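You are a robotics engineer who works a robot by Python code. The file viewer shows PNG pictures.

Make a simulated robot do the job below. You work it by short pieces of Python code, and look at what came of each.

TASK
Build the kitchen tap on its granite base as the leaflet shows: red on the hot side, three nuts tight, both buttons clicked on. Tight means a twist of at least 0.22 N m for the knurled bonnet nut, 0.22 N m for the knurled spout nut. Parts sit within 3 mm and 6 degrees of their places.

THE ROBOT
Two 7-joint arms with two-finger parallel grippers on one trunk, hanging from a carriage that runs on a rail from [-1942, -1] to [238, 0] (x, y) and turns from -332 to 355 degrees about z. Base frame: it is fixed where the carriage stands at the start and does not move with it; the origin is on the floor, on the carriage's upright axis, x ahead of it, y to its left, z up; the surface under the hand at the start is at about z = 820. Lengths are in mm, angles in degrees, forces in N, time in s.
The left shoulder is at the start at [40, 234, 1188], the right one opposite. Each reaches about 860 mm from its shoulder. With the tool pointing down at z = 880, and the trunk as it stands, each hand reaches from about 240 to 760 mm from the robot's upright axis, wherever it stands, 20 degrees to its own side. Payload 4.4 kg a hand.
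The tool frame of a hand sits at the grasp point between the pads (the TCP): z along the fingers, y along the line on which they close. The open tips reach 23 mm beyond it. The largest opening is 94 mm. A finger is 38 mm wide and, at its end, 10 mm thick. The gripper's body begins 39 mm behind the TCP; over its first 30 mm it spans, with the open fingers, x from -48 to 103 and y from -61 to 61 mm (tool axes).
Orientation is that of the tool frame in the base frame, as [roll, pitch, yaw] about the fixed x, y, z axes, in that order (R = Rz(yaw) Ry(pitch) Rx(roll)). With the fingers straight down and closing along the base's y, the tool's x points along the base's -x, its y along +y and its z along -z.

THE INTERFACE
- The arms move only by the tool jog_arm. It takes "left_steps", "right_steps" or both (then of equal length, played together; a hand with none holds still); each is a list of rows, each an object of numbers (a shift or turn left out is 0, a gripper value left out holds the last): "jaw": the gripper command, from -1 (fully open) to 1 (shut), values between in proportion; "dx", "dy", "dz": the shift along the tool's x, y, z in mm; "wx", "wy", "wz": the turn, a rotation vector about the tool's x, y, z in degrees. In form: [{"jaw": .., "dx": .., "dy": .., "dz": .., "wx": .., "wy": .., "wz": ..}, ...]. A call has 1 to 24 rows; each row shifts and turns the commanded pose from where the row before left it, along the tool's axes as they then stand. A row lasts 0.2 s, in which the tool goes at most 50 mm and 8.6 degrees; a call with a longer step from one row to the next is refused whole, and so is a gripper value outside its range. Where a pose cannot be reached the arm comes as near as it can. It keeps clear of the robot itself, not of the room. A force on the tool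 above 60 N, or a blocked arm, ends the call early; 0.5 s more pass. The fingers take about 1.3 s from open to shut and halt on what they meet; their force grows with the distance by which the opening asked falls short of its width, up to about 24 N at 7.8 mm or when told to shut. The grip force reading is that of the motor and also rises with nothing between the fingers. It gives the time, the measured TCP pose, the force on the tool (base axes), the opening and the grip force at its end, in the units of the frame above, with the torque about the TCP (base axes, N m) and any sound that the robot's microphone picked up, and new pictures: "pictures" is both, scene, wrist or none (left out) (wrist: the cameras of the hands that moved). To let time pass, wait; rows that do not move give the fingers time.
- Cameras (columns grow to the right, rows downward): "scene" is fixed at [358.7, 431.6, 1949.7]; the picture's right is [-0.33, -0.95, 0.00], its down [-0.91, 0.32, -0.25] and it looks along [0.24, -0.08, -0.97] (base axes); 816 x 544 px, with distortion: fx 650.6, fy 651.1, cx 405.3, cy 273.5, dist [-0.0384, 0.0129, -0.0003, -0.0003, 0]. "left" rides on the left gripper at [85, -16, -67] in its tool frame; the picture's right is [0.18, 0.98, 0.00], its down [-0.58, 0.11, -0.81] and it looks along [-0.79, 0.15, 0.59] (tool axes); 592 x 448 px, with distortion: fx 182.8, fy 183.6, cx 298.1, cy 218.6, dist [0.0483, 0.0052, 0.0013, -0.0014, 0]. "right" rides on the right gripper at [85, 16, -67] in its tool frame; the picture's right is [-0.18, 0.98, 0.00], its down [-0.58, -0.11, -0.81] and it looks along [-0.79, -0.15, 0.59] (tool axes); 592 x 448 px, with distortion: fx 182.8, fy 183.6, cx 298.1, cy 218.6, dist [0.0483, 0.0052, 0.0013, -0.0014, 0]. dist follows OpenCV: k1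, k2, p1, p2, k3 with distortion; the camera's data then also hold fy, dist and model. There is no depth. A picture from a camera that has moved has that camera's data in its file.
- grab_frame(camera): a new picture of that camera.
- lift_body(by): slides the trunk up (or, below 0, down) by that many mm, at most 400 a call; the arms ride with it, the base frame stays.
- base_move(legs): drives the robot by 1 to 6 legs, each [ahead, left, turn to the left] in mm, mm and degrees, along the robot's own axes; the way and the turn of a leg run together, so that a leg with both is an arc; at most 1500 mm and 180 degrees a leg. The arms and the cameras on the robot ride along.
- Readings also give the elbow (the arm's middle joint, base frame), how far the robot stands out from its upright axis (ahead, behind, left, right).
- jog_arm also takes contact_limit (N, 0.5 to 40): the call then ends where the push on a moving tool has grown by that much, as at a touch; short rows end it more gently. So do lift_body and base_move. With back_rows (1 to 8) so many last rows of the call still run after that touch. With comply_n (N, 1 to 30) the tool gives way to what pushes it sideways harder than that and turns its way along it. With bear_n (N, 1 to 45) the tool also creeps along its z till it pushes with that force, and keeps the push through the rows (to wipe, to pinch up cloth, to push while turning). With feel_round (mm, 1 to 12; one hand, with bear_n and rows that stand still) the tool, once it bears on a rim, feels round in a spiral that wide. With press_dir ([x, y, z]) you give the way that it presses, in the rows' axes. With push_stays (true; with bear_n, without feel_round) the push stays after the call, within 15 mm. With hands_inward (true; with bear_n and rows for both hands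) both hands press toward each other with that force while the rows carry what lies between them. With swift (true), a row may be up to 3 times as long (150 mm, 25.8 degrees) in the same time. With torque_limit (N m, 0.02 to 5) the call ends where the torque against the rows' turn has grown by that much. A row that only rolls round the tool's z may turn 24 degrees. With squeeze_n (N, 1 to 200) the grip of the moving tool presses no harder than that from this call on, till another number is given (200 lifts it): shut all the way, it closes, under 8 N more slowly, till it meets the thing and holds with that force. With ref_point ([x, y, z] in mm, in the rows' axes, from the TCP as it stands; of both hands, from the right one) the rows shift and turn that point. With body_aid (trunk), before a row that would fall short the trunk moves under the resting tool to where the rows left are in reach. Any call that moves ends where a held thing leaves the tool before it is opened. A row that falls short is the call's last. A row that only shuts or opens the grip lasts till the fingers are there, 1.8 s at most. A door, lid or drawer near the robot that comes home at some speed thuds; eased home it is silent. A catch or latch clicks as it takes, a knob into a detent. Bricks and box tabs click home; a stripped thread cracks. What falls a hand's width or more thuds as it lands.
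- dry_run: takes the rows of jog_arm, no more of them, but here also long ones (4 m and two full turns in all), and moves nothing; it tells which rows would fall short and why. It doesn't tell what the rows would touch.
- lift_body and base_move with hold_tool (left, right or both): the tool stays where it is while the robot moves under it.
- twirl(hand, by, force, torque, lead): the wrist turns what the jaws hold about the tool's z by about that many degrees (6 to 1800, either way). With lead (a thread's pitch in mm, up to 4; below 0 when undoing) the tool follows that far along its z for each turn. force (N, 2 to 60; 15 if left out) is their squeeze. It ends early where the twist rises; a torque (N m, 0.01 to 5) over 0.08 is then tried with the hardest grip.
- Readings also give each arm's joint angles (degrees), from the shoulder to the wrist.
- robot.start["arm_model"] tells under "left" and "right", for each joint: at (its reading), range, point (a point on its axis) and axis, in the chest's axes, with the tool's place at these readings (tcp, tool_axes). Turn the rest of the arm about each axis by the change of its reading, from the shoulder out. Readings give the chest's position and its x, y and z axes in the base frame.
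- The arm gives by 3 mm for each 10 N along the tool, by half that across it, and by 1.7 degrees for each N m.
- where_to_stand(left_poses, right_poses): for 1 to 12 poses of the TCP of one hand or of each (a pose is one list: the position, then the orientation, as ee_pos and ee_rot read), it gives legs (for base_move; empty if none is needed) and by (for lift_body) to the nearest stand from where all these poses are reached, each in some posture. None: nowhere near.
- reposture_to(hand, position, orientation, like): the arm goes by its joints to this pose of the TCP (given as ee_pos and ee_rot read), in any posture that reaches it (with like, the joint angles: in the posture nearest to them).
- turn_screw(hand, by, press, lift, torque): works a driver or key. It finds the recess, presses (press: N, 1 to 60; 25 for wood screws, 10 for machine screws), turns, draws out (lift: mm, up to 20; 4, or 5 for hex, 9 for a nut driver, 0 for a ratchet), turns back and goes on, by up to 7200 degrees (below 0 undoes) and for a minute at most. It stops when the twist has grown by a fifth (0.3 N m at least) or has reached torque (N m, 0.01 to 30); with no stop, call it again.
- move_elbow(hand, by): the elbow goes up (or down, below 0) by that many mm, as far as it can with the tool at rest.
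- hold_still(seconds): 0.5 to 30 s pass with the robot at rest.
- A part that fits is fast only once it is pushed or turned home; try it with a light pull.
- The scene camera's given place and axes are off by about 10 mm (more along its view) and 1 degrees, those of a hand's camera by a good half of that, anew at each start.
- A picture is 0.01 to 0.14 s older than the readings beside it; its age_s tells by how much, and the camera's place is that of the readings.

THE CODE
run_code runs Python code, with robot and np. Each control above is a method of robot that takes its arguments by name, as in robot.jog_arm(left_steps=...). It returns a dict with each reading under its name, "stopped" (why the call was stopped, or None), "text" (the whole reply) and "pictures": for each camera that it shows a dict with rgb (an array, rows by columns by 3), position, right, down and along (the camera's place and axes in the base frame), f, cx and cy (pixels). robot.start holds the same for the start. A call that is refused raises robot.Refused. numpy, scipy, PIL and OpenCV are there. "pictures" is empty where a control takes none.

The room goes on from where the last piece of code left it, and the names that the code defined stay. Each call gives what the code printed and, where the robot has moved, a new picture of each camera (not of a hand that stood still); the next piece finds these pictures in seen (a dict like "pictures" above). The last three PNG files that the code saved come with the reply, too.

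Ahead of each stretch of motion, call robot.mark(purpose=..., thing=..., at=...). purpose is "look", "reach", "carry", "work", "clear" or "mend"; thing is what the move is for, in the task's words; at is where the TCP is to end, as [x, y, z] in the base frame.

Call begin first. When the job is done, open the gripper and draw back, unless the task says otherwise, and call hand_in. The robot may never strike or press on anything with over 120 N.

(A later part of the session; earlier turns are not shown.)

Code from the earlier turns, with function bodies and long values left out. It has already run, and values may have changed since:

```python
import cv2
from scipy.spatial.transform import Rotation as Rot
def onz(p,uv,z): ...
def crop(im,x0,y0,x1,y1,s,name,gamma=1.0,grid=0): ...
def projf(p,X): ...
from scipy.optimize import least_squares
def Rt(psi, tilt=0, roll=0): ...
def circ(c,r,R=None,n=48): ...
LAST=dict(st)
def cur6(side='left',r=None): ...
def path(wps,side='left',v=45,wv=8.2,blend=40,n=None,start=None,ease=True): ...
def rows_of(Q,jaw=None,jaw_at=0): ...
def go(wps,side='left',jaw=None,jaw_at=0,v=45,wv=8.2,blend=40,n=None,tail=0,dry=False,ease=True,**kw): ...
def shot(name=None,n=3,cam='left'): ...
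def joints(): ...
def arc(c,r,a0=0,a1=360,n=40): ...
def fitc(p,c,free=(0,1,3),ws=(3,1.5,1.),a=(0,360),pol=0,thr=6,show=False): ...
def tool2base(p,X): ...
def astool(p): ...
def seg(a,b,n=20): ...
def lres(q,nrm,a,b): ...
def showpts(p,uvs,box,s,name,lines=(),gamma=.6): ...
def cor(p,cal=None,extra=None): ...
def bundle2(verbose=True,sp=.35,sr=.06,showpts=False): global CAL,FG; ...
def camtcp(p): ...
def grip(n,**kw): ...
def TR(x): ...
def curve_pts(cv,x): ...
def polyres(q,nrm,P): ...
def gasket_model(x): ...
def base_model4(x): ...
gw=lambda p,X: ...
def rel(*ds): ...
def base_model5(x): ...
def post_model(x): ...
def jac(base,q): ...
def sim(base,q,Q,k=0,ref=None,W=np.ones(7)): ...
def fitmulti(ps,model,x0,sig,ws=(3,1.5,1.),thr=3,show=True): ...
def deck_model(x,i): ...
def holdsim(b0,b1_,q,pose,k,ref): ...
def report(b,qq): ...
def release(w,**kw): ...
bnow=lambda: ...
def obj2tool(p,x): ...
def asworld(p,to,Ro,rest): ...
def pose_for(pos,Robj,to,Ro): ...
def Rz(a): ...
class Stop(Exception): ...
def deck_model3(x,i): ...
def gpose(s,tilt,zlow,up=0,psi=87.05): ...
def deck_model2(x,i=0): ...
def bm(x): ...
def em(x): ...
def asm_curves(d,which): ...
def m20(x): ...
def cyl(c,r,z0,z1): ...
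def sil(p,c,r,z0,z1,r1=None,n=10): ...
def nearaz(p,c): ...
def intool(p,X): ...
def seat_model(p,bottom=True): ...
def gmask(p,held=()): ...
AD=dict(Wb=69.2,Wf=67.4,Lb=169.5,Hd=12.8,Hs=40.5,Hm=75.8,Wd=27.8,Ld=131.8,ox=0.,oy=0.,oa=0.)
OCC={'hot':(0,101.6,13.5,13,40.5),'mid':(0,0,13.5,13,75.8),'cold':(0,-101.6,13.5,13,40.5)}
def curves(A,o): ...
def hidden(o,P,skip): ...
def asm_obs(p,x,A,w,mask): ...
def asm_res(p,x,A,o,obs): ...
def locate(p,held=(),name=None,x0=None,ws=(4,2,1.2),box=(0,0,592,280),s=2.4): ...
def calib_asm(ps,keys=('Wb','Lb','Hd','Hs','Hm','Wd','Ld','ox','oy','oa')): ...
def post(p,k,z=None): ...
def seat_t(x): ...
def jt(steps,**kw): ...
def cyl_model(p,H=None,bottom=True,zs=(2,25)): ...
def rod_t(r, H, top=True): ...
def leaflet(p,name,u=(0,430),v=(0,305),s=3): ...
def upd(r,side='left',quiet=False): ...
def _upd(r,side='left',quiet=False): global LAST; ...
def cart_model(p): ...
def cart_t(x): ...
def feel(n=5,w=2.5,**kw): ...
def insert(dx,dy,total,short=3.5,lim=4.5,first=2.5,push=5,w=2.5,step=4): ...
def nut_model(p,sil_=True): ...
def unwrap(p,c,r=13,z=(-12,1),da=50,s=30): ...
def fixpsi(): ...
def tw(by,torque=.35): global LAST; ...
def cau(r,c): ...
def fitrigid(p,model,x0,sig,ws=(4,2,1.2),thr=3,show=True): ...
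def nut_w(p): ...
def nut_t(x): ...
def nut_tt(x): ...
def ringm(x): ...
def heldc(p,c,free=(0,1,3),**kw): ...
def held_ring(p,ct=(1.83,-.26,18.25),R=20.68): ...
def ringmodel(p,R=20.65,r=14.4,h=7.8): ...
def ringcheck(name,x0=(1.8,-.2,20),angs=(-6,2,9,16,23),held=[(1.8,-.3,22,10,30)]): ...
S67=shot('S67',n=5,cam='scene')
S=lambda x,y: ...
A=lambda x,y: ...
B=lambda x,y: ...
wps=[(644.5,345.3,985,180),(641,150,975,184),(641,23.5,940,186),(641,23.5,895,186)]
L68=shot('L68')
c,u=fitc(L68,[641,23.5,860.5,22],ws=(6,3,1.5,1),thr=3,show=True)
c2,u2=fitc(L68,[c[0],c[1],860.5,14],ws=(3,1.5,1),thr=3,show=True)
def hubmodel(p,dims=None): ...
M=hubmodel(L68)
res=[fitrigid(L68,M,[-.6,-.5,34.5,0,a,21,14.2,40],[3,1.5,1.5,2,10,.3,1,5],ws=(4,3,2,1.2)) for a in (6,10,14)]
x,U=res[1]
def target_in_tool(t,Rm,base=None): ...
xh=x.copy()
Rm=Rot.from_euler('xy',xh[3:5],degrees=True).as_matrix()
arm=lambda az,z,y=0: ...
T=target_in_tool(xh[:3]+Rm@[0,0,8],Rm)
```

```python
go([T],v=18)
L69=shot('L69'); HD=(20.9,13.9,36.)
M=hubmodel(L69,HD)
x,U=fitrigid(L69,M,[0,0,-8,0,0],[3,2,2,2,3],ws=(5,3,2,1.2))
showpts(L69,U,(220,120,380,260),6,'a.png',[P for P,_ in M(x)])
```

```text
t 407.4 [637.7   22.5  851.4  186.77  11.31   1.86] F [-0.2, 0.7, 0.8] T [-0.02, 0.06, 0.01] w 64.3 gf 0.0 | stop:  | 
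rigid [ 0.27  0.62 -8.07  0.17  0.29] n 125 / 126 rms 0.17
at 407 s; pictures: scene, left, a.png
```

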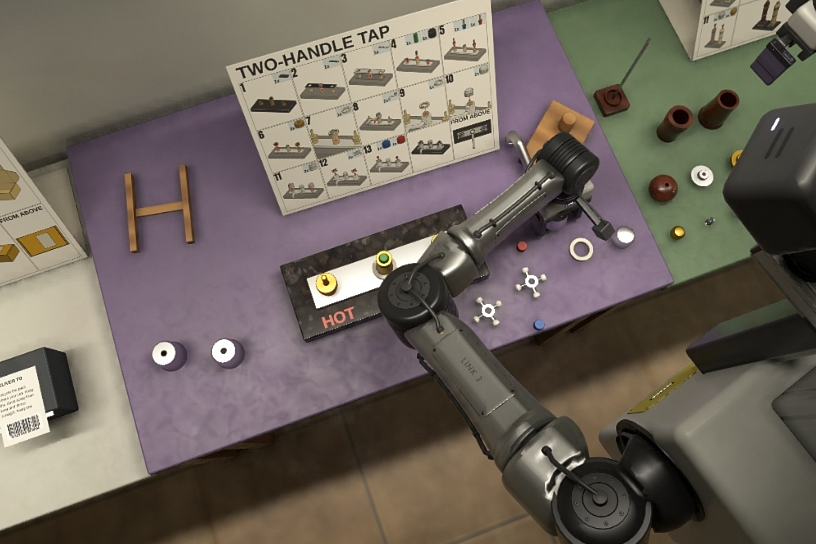

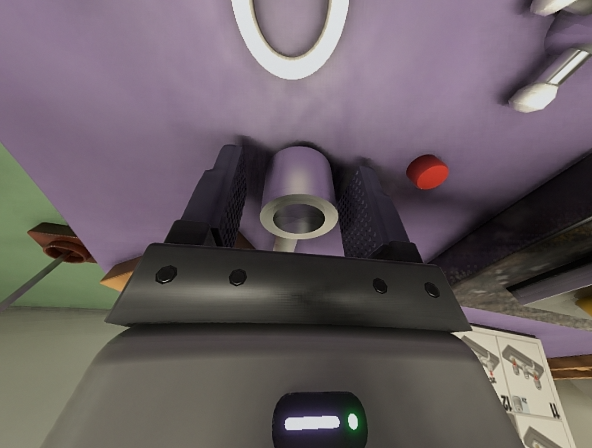

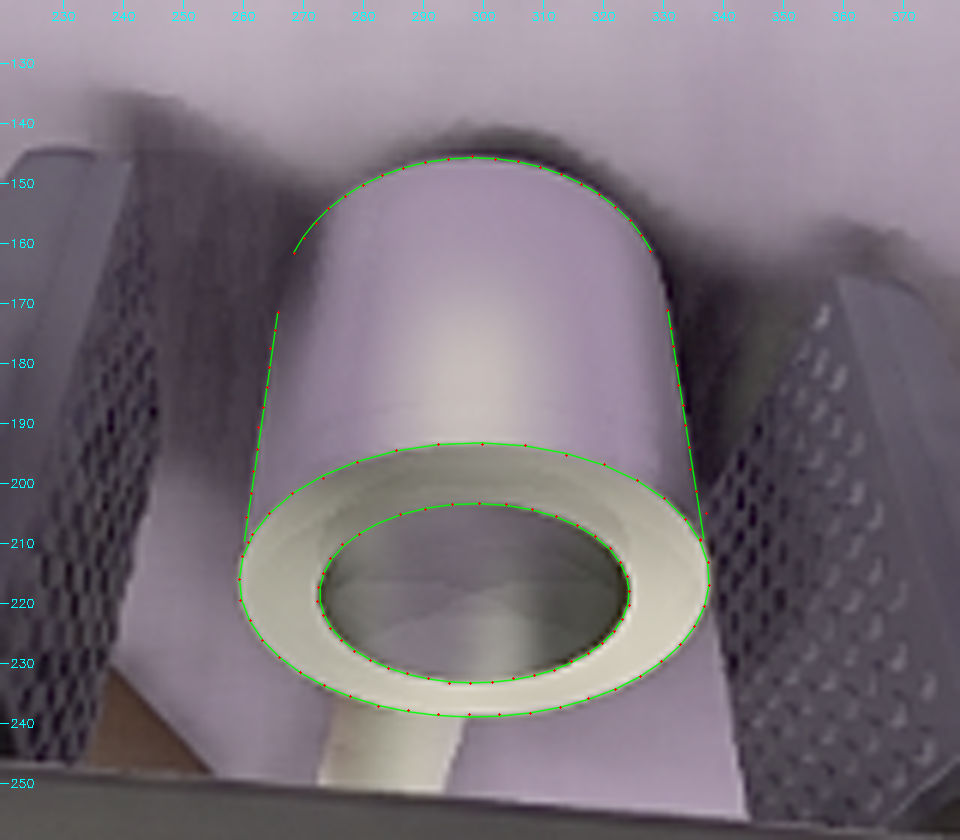

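```python
F0=np.array(LAST['left_mean force']) if 'left_mean force' in LAST else None
grip(200)
robot.mark(purpose='carry',thing='spout',at=[643.7,345.3,901])
go([(636,22,862,186.5,9,1),(634,22,895,186,0,0)],v=16,wv=4,blend=10)
L70=shot('L70'); M=hubmodel(L70,HD)
x,U=fitrigid(L70,M,[0,0,-8,0,0],[3,2,2,2,6],ws=(5,3,2,1.2))
showpts(L70,U,(220,120,380,260),6,'a.png',[P for P,_ in M(x)]); print(LAST.get('left_mean force'))
```

```text
t 408.9 [637.8   22.6  851.7  186.47  11.21   1.86] F [0.0, 0.3, 0.9] T [-0.02, -0.02, 0.02] w 41.7 gf 23.3 | stop:  | 
t 410.2 [635.4  21.3 895.3 186.    0.1   0.1] F [0.5, 0.3, -2.5] T [-0.01, 0.15, -0.01] w 41.4 gf 22.9 | stop:  | 
rigid [-2.56 -0.21 -6.   -0.69 12.24] n 74 / 96 rms 0.46
None
at 410 s; pictures: scene, left, a.png
```

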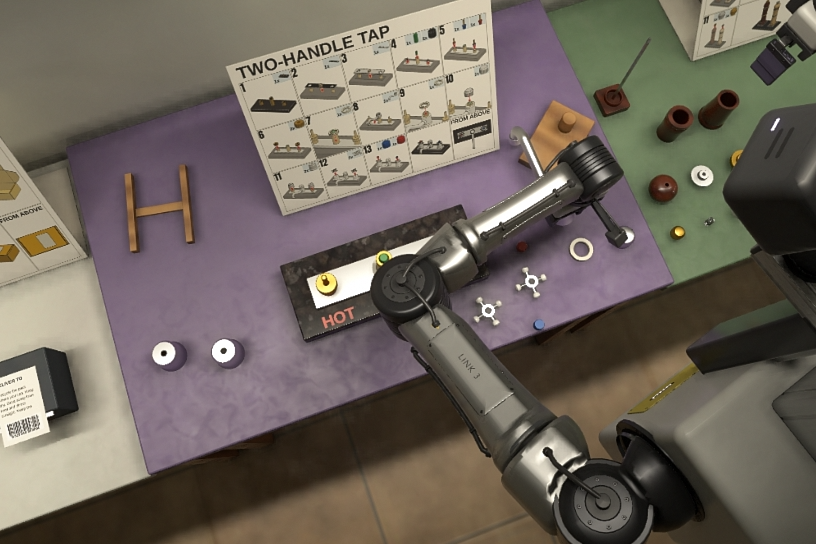

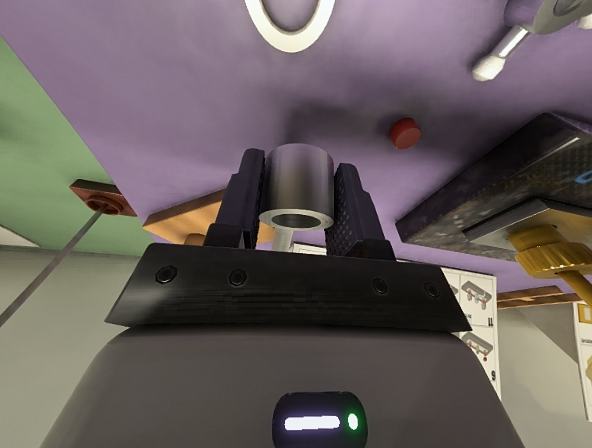

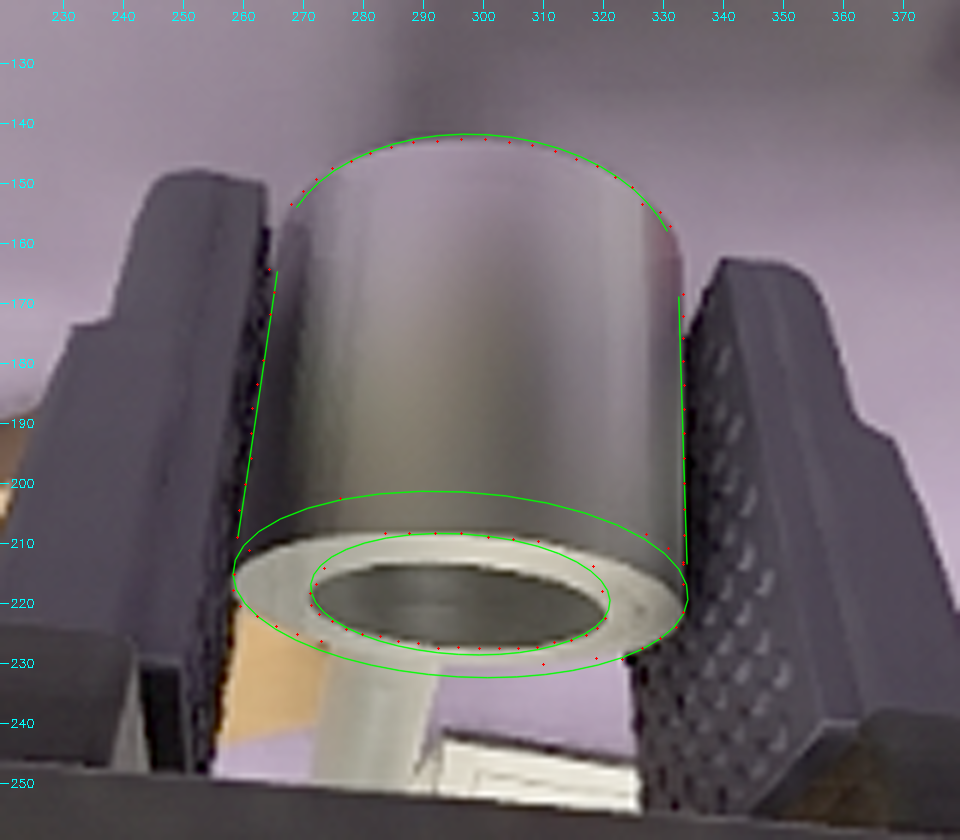

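```python
res=[fitrigid(L70,M,[-4,0,-7,0,a],[3,2,2,2,6],ws=(4,3,2,1.2)) for a in (17,20,24)]
x,U=res[1]
showpts(L70,U,(220,120,380,260),6,'a.png',[P for P,_ in M(x)])
S70=shot('S70',cam='scene'); crop(S70,480,100,660,270,6,'b.png',.8)
for k in range(3):
    r=robot.grab_frame(camera='left')
print(list(r.keys())[:30])
```

```text
rigid [-4.29 -0.15 -5.96 -0.18 18.66] n 122 / 125 rms 0.17
rigid [-4.29 -0.15 -5.95 -0.18 18.67] n 122 / 125 rms 0.17
rigid [-4.3  -0.15 -5.95 -0.18 18.68] n 122 / 125 rms 0.17
['stopped', 'text', 'taken', 'pictures']
at 410 s; pictures: a.png, b.png
```

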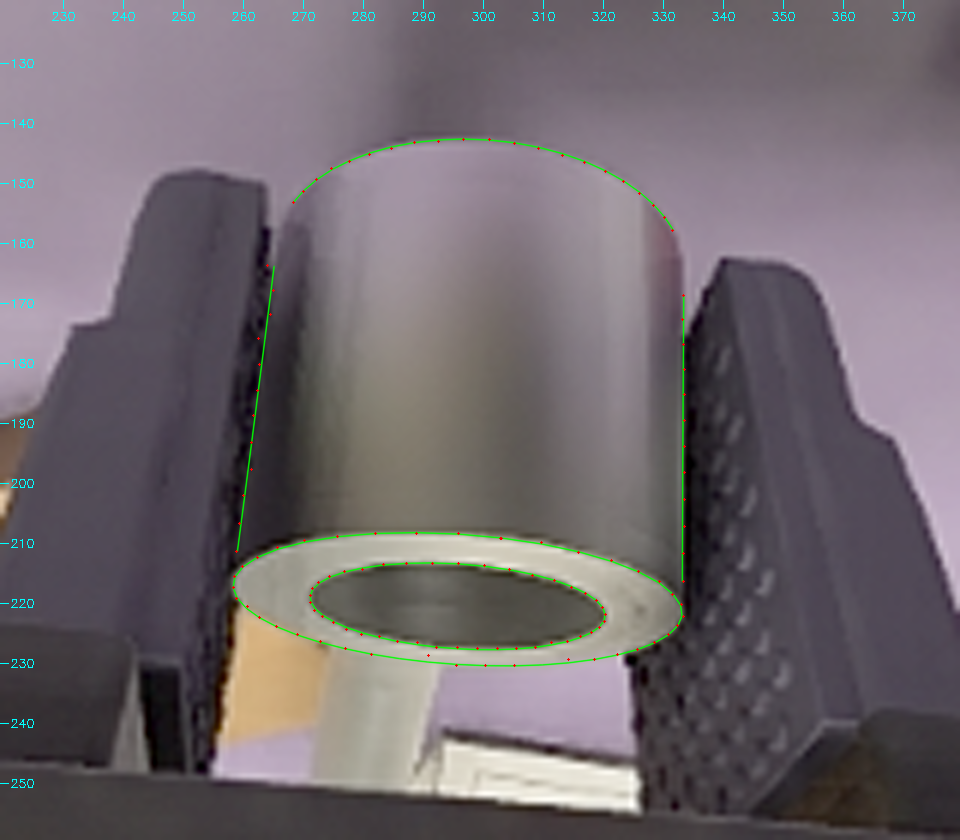

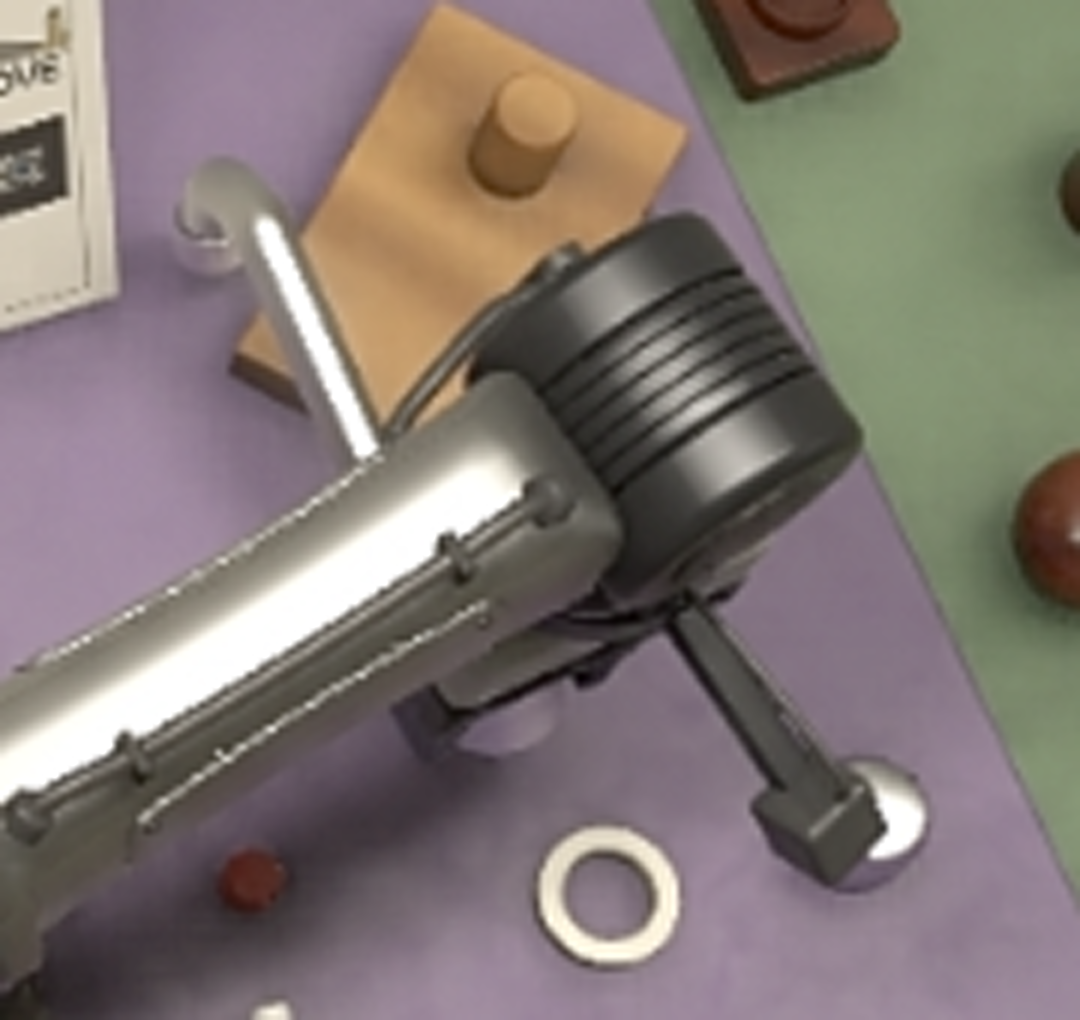

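```python
Ts=[];Fs=[]
for k in range(4):
    r=robot.hold_still(seconds=.5); LAST=r; Ts.append(r['left_wrist_torque']); Fs.append(r['left_mean force']); print(r['t'],r['left_mean force'],r['left_wrist_torque'])
print(np.mean(Ts,0),np.mean(Fs,0))
L71=shot('L71'); M=hubmodel(L71,HD); x,U=fitrigid(L71,M,x,[3,2,2,2,6],ws=(4,3,2,1.2))
for nm,uv,z in(('corner left',S(232,312),821.7),('corner near',S(485,442),821.7),('near top',S(497,425),838)): print(nm,onz(cor(S67),uv,z))
```

```text
410.7 [-0.12, 0.06, -2.25] [-0.03, 0.14, -0.02]
411.2 [0.23, -0.12, -3.02] [-0.01, 0.15, 0.03]
411.7 [0.13, -0.21, -2.35] [-0.01, 0.15, 0.02]
412.2 [0.09, -0.33, -2.41] [-0.02, 0.12, -0.01]
[-0.02  0.14  0.  ] [ 0.08 -0.15 -2.51]
rigid [-5.26 -0.12 -5.35 -0.1  22.77] n 114 / 117 rms 0.18
corner left [765.    37.87 821.7 ]
corner near [698.61 -19.81 821.7 ]
near top [697.71 -19.09 838.  ]
at 412 s; pictures: scene
```

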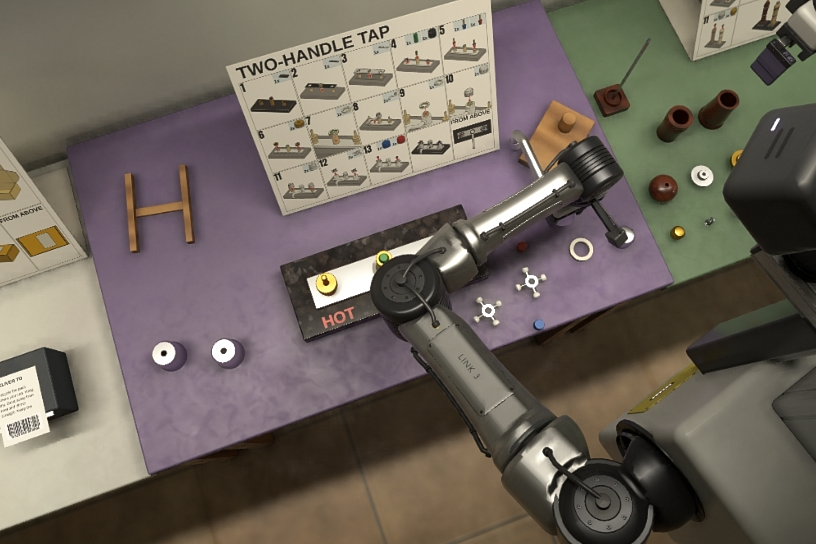

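```python
robot.mark(purpose='mend',thing='spout',at=[627,21,853])
go([(627.5,21,863,186,-12,0)],v=16,wv=6)
go([(627,21,851.5,186,-12,0)],v=6,contact_limit=5)
L72=shot('L72'); M=hubmodel(L72,HD); x,U=fitrigid(L72,M,x,[3,2,2,2,6],ws=(4,3,2,1.2))
Rm=Rot.from_euler('xy',x[3:5],degrees=True).as_matrix(); print('top',tool2base(L72,x[:3]),'lowest',tool2base(L72,np.array([-20.9,0,36])@Rm.T+x[:3]))
```

```text
t 413.5 [627.8   22.4  862.3  186.04 -11.9   -0.2 ] F [-0.7, -0.3, -3.2] T [0.04, 0.08, 0.02] w 41.8 gf 23.6 | stop:  | 
t 414.7 [626.8   21.1  854.   186.04 -12.1   -0.2 ] F [0.4, 0.0, -0.2] T [0.03, -0.14, 0.08] w 41.8 gf 24.1 | stop: stopped in row 2 (left hand): the force on the tool changed by as much as was asked | 
rigid [-5.3  -0.11 -5.   -0.04 23.66] n 119 / 121 rms 0.17
top [629.8   22.51 858.78] lowest [642.93  23.97 819.3 ]
at 415 s; pictures: scene, left
```

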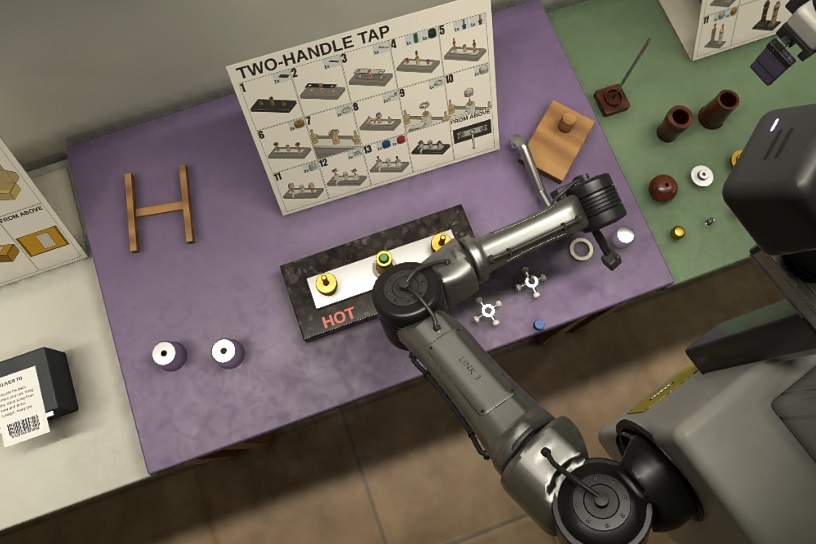

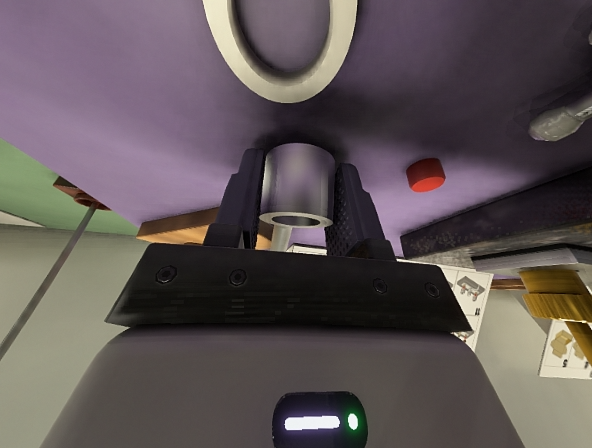

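```python
release(49)
robot.mark(purpose='mend',thing='spout',at=[684,28.5,847])
go([(655,25,855,186,-6,0),(684,28.5,847,186,0,0)],v=16,wv=4,blend=15)
L73=shot('L73'); M=hubmodel(L73,HD)
t0=intool(L73,[629.8,22.5,859.3]); print(t0)
x,U=fitrigid(L73,M,list(t0)+[2,11.3],[3,2,2,2,3],ws=(6,4,2,1.2))
showpts(L73,U,(180,0,420,260),4,'a.png',[P for P,_ in M(x)])
```

```text
t 415.4 [626.8   21.   854.   186.04 -12.1   -0.2 ] F [-0.2, -0.6, -0.3] T [-0.02, -0.01, 0.01] w 48.9 gf 0.0 | stop:  | 
t 416.9 [682.7  30.1 848.  186.1  -0.1   0.6] F [0.5, 0.3, -0.6] T [-0.01, 0.0, -0.01] w 48.9 gf 0.1 | stop:  | 
[ 53.49  -1.78 -12.68]
rigid [ 53.19  -1.49 -12.23   1.59  11.8 ] n 100 / 104 rms 0.31
at 417 s; pictures: scene, left, a.png
```

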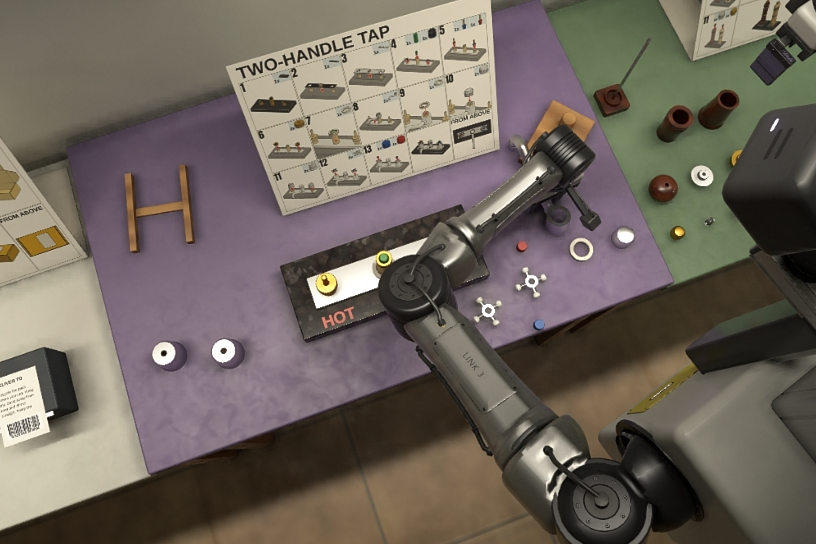

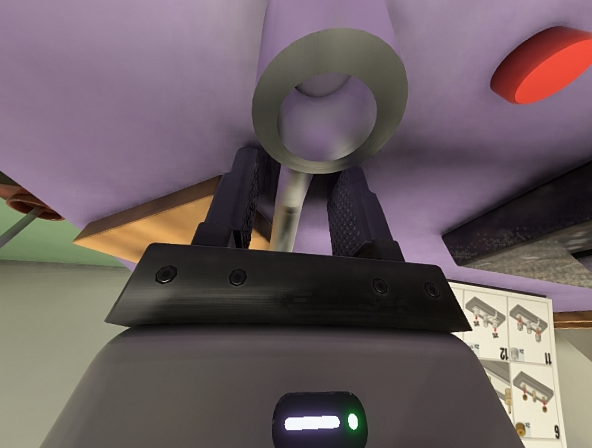

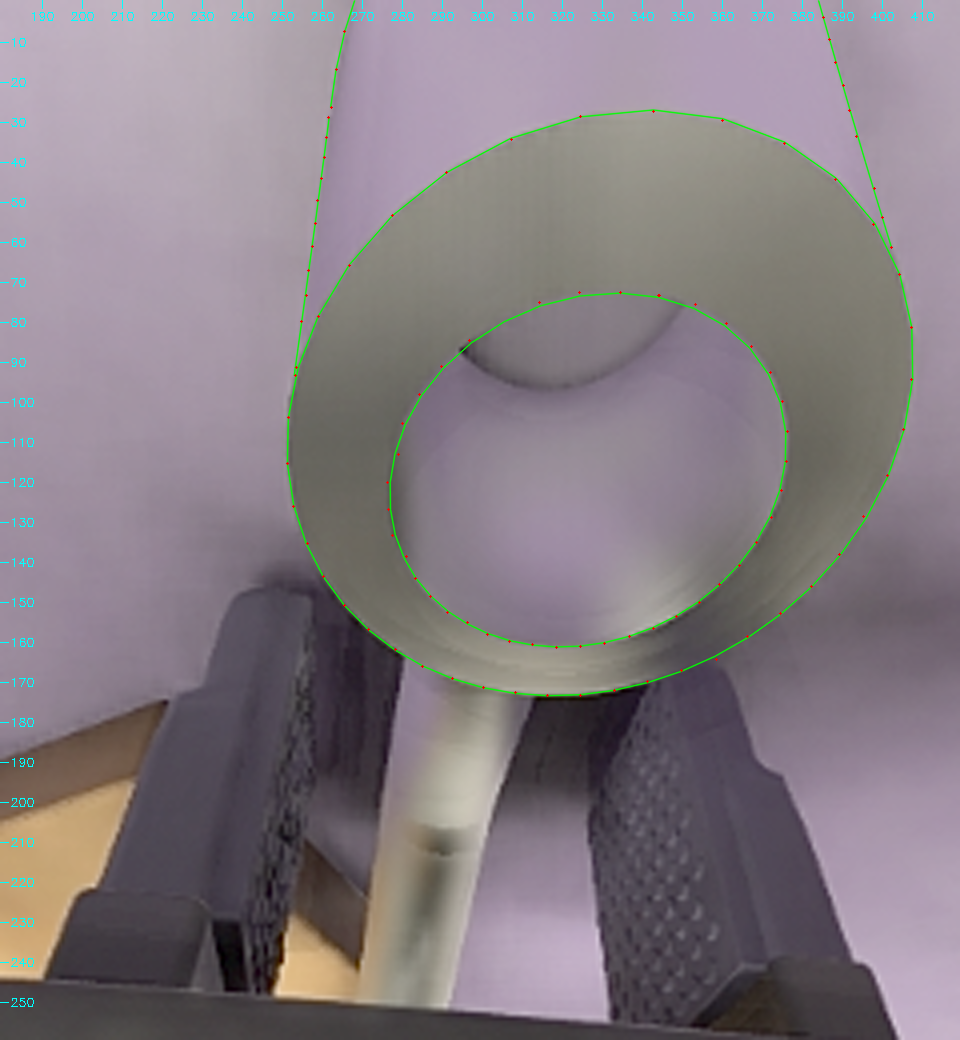

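```python
jt([(0,-1.3,0.5,1)])
grip(200)
robot.mark(purpose='carry',thing='spout',at=[590,345.3,900])
go([(681,28,862,186,-2,0),(678,28,915,186,-11,0)],v=20,wv=4,blend=10)
L74=shot('L74'); M=hubmodel(L74,HD)
x,U=fitrigid(L74,M,[53.2,0,-12.7,1,11.8],[3,2,2,3,3],ws=(6,4,2,1.2))
showpts(L74,U,(180,0,420,260),4,'a.png',[P for P,_ in M(x)])
```

```text
t 417.2 [683.8  29.3 848.  186.1  -0.2   0.6] F [0.7, 0.0, -0.1] T [0.0, 0.01, 0.0] w 48.9 gf 0.1 | stop:  | 
t 418.4 [683.8  29.1 848.1 186.1  -0.2   0.6] F [-0.7, -0.7, 0.1] T [0.0, -0.03, -0.01] w 17.5 gf 24.3 | stop:  | 
t 419.8 [679.1   27.6  913.8  186.16 -10.7   -0.29] F [-0.2, -0.6, -2.8] T [0.03, -0.03, -0.02] w 17.5 gf 24.3 | stop:  | 
rigid [ 53.59   0.81 -12.36   1.68  11.79] n 101 / 102 rms 0.32
at 420 s; pictures: scene, left, a.png
```

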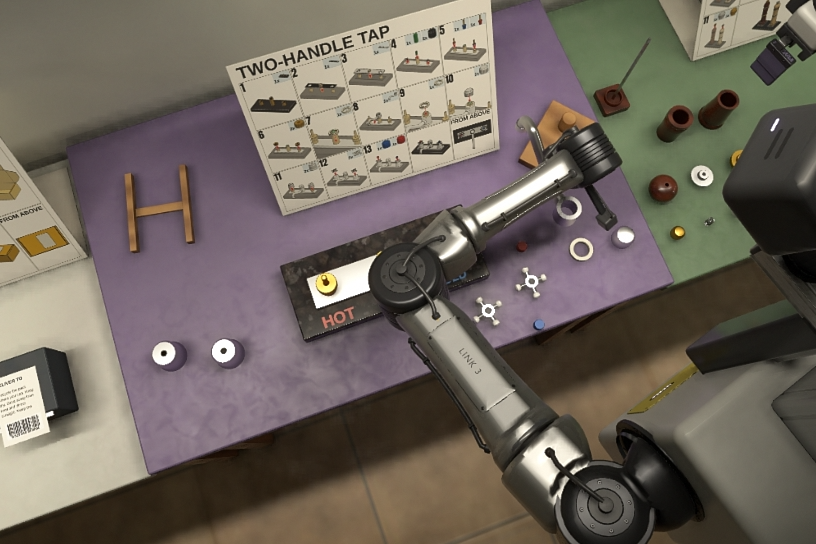

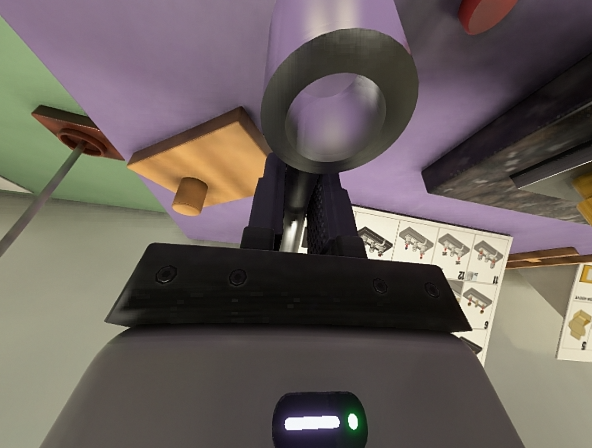

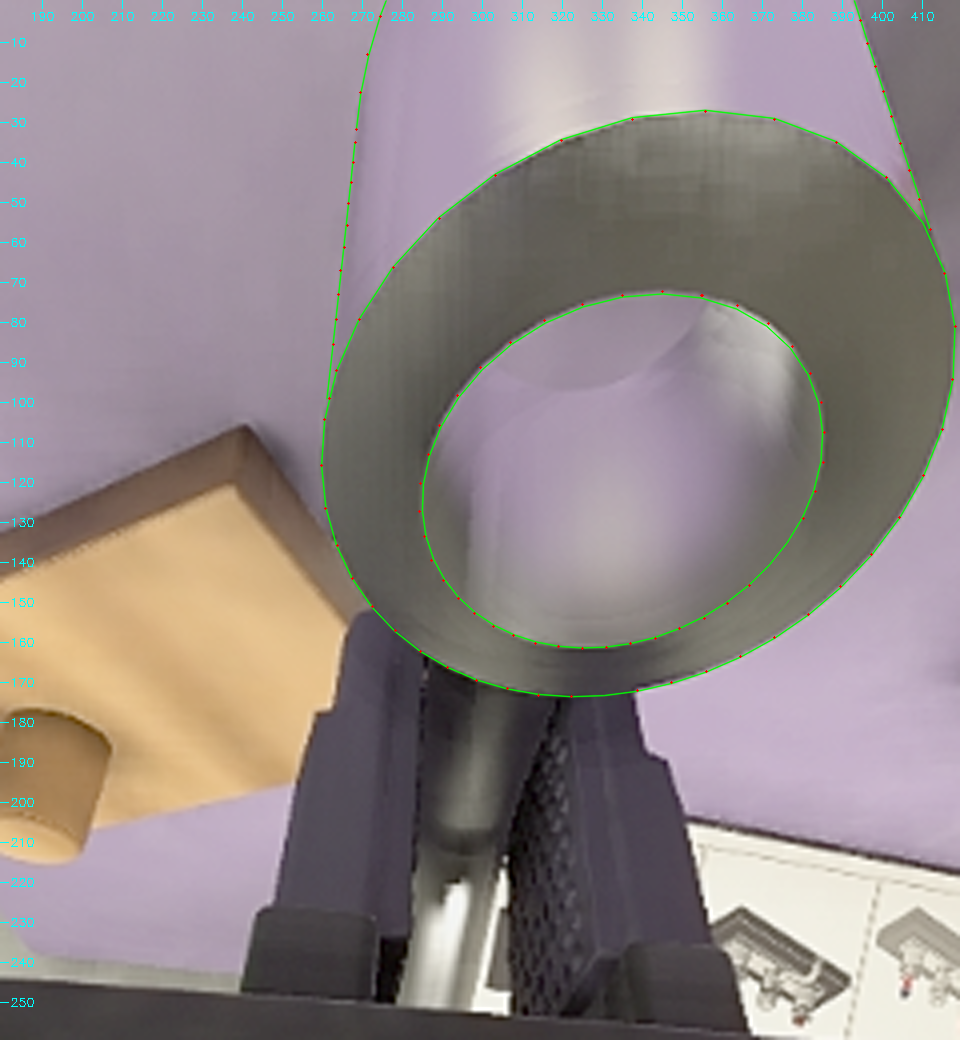

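```python
XH=x.copy()
def pose_for(xh,pos,az,psi0):
    Rm=Rot.from_euler('xy',xh[3:5],degrees=True).as_matrix(); R1=Rt(az)@Rm.T
    s=least_squares(lambda a:Rot.from_matrix(Rt(*a).T@R1).as_rotvec(),[psi0,0,0]); return np.r_[np.array(pos)-R1@xh[:3],s.x]
T=pose_for(XH,[643.7,345.3,975],0,0); print(T)
wps=[(672,40,985,170,-11.5,-.5),(592,325,992,8,T[4],T[5]),T]
Q=path(wps,v=40,blend=[50,15]); print(len(Q)); print(Q[::3].round(1))
go(wps,v=40,blend=[50,15],dry=True)
```

```text
[588.72 346.08 973.83   0.   -11.79  -1.68]
26
[[679.1  27.6 913.8 186.2 -10.7  -0.3]
 [670.4  47.6 974.2 167.1 -11.4  -0.5]
 [658.8  87.  986.1 143.3 -11.5  -0.7]
 [647.1 128.9 987.2 119.5 -11.6  -0.9]
 [635.3 170.8 988.2  95.7 -11.6  -1. ]
 [623.5 212.7 989.2  71.8 -11.7  -1.2]
 [611.8 254.6 990.3  48.  -11.7  -1.4]
 [600.  296.5 991.3  24.2 -11.8  -1.6]
 [589.7 339.8 979.2   2.4 -11.8  -1.7]]
25 rows: every row is in reach
at 420 s; pictures: scene
```

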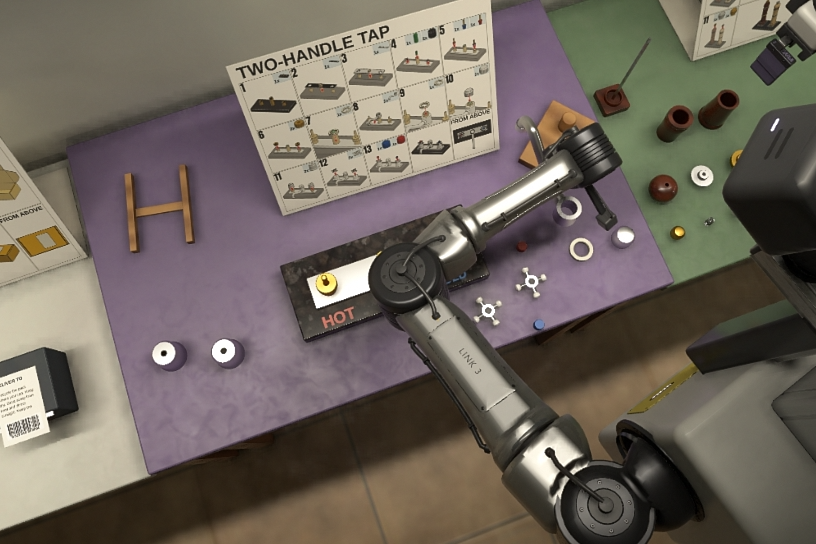

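```python
wps=[(672,40,985,168,-11.5,-.5),(592,325,992,7,T[4],T[5]),T]
rows=rows_of(path(wps,v=42,blend=[50,15],n=24)); mx=max(np.linalg.norm([r['wx'],r['wy'],r['wz']]) for r in rows); print(mx)
assert mx<8.58
go(wps,v=42,blend=[50,15],n=24); joints()
L75=shot('L75'); M=hubmodel(L75,HD)
x,U=fitrigid(L75,M,XH,[3,2,2,3,3],ws=(4,2,1.2))
print(AD)
```

```text
8.29422812442484
t 425.0 [589.1  344.4  973.2   -0.28 -11.6   -1.57] F [0.2, 0.1, -2.8] T [-0.03, -0.02, 0.01] w 17.5 gf 24.0 | stop:  | 
[79.7, 52.5, -85.9, 115.7, 92.3, -95.6, -132.1] elbow [382.8, 569.5, 1141.7] chest [234.7, -0.0, 1184.4] [237.6, -1.2, 14.8]
rigid [ 53.69   0.79 -12.37   1.77  11.7 ] n 99 / 101 rms 0.28
{'Wb': np.float64(69.31336820601602), 'Wf': 67.4, 'Lb': np.float64(169.27350766213166), 'Hd': np.float64(14.062419481356084), 'Hs': np.float64(40.37420611541196), 'Hm': np.float64(75.42105314697378), 'Wd': np.float64(27.765260053050884), 'Ld': np.float64(131.67667544479295), 'ox': np.float64(-0.1769303238045576), 'oy': np.float64(-0.04692128730729535), 'oa': np.float64(-0.08476268667095932)}
at 425 s; pictures: scene, left
```

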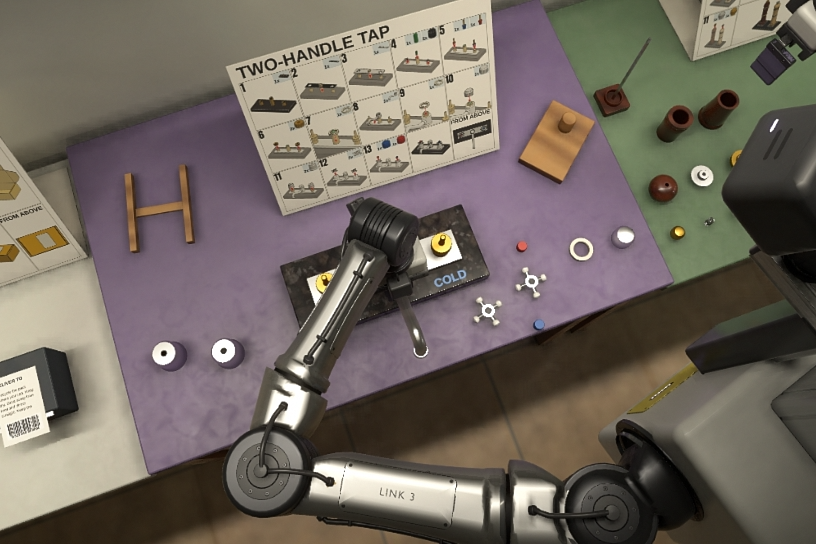

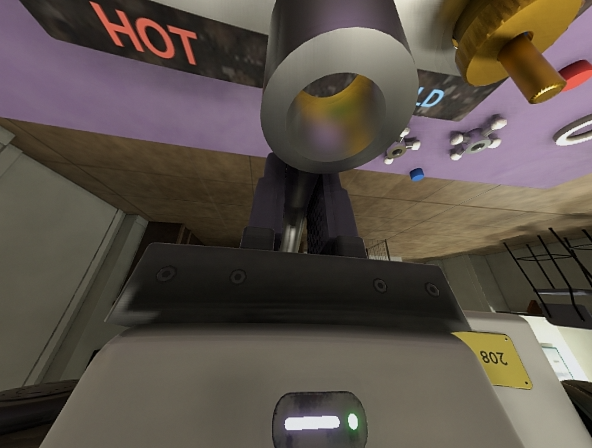

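```python
XH=x.copy()
_gm=gmask
XM=[]
def gmask(p,held=()):
    m=_gm(p,held).astype(np.uint8); q=cor(astool(p))
    for P in XM:
        mm=np.zeros_like(m); cv2.fillConvexPoly(mm,cv2.convexHull(np.round(projf(q,P)).astype(np.int32)),1); m|=cv2.dilate(mm,np.ones((7,7),np.uint8))
    return m>0
RmH=Rot.from_euler('xy',XH[3:5],degrees=True).as_matrix()
XM[:]=[np.vstack([circ([0,0,0],21),circ([0,0,36],21)])@RmH.T+XH[:3]]
SILS=[]
locate(L75,name='a.png',box=(0,0,592,200))
def inhub(p,X,xh): return (intool(p,X)-xh[:3])@Rot.from_euler('xy',xh[3:5],degrees=True).as_matrix()
m=post(L75,'mid'); print('post top in hub',inhub(L75,m,XH),'deck',inhub(L75,post(L75,'mid',14),XH))
cn=post(L75,'cold')
showpts(L75,[],(270,50,400,170),8,'b.png',[circ(m,13),circ(m+[0,0,6],7),tool2base(L75,circ([0,0,36],13.9)@RmH.T+XH[:3])],gamma=.7)
showpts(L75,[],(430,0,592,130),6,'c.png',[circ(cn+[0,0,8.3],16.7),circ(cn+[0,0,43.5],4.4)],gamma=.7)
```

```text
asm [643.46 345.68 852.28  -0.05   0.04   0.06] n 47 / 47 rms 0.18
post top in hub [-1.81 -2.05 48.03] deck [ -2.01  -1.91 109.45]
at 425 s; pictures: a.png, b.png, c.png
```

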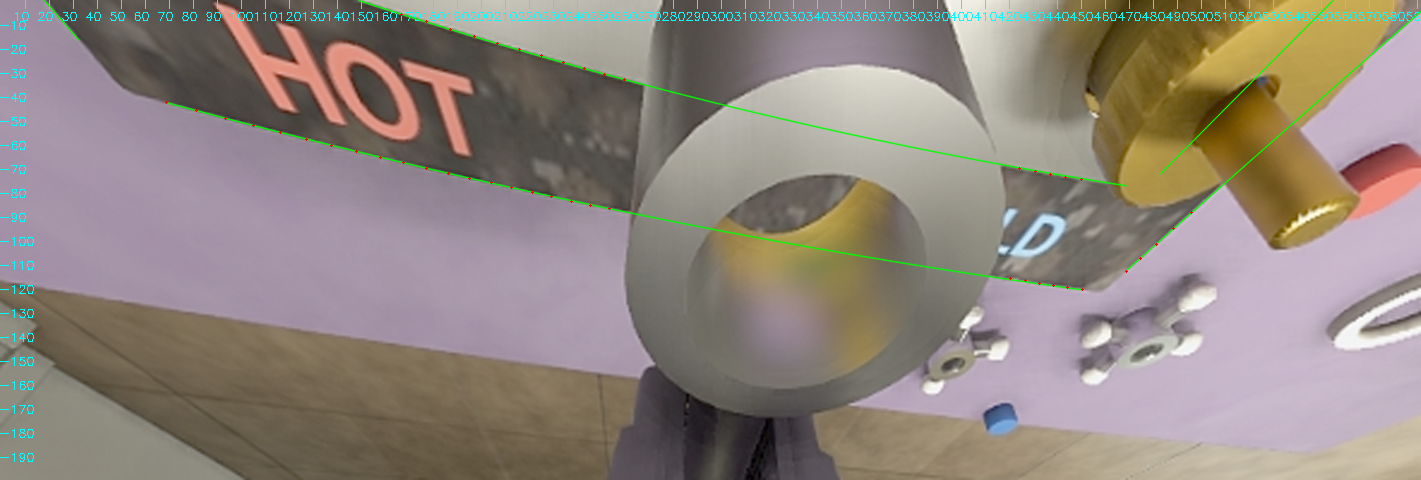

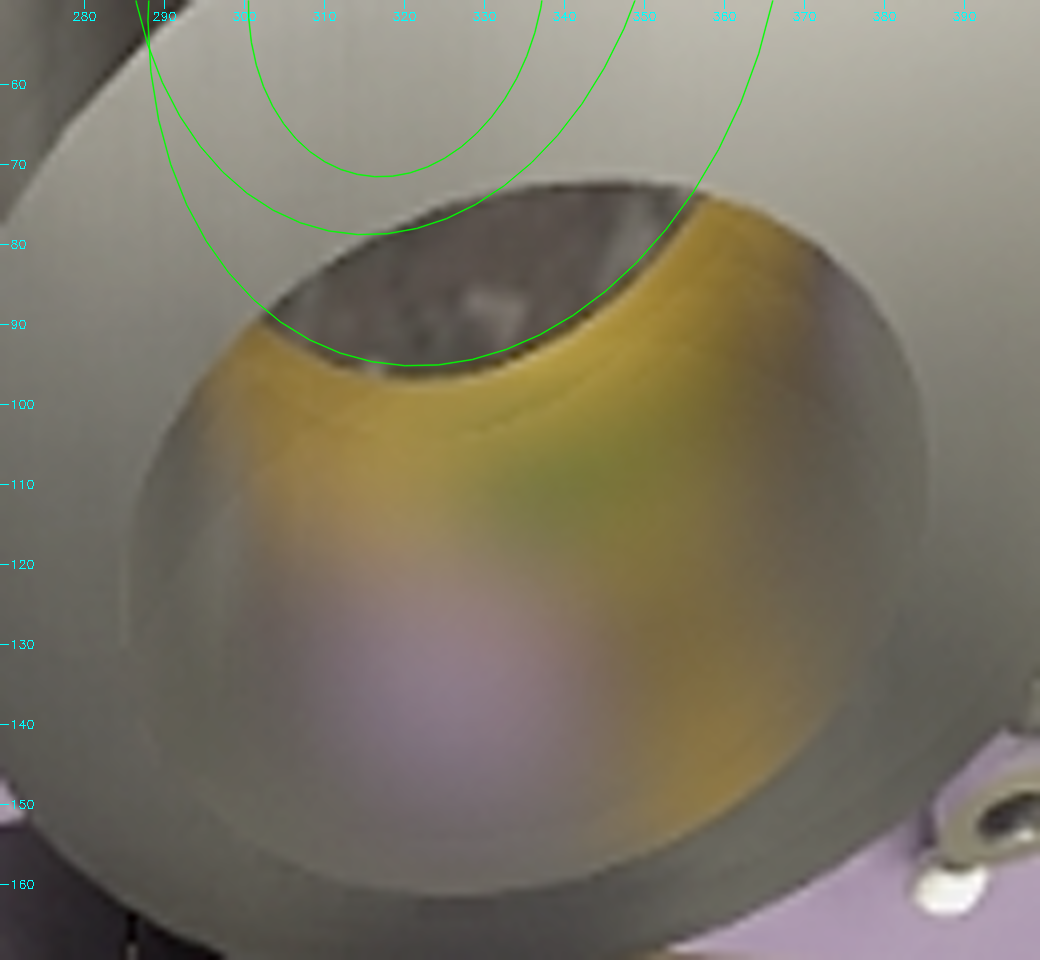

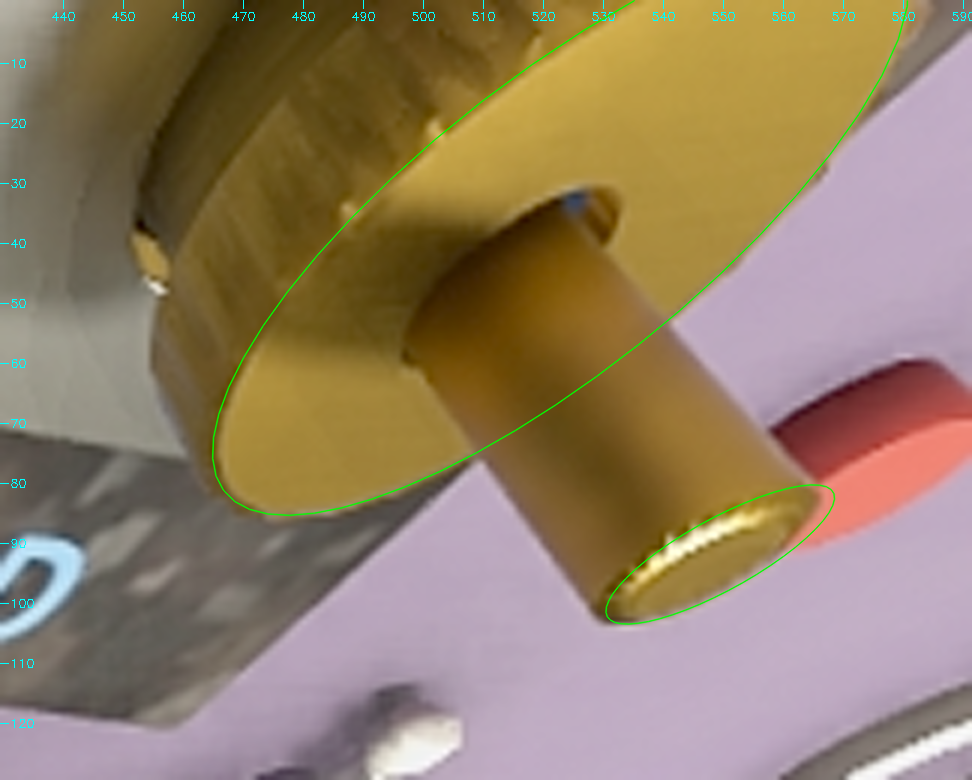

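```python
def jh(steps,xh,**kw):
    Rm=Rot.from_euler('xy',xh[3:5],degrees=True).as_matrix()
    return jt([tuple(Rm@np.array(s[:3],float))+(s[3],) for s in steps],**kw)
jh([(-1.8,-2.0,9.5,2)],XH)
def hubcheck(name):
    global XH
    p=shot(name); M=hubmodel(p,HD)
    XH,U=fitrigid(p,M,XH,[3,2,2,3,3],ws=(3,2,1.2)); Rm=Rot.from_euler('xy',XH[3:5],degrees=True).as_matrix()
    XM[:]=[np.vstack([circ([0,0,0],21),circ([0,0,36],21)])@Rm.T+XH[:3]]
    locate(p,name='a.png',box=(0,0,592,200))
    m=post(p,'mid'); print('post top in hub',inhub(p,m,XH),'ring top',inhub(p,post(p,'mid',21.9),XH))
    showpts(p,[],(270,50,400,170),8,'b.png',[circ(m,13),circ(m+[0,0,6],7),tool2base(p,circ([0,0,35],13.9)@Rm.T+XH[:3])],gamma=.7)
    return p
L76=hubcheck('L76')
```

```text
t 425.9 [586.9  346.3  964.4   -0.18 -11.6   -1.57] F [0.4, 1.2, -2.6] T [-0.02, -0.01, -0.02] w 17.5 gf 24.4 | stop:  | 
rigid [ 53.68   0.77 -12.37   1.75  11.73] n 99 / 99 rms 0.31
asm [643.78 345.42 851.78  -0.09   0.02   0.02] n 49 / 49 rms 0.16
post top in hub [ 0.24  0.01 39.06] ring top [ 0.03 -0.02 92.58]
at 426 s; pictures: scene, left, a.png, b.png
```

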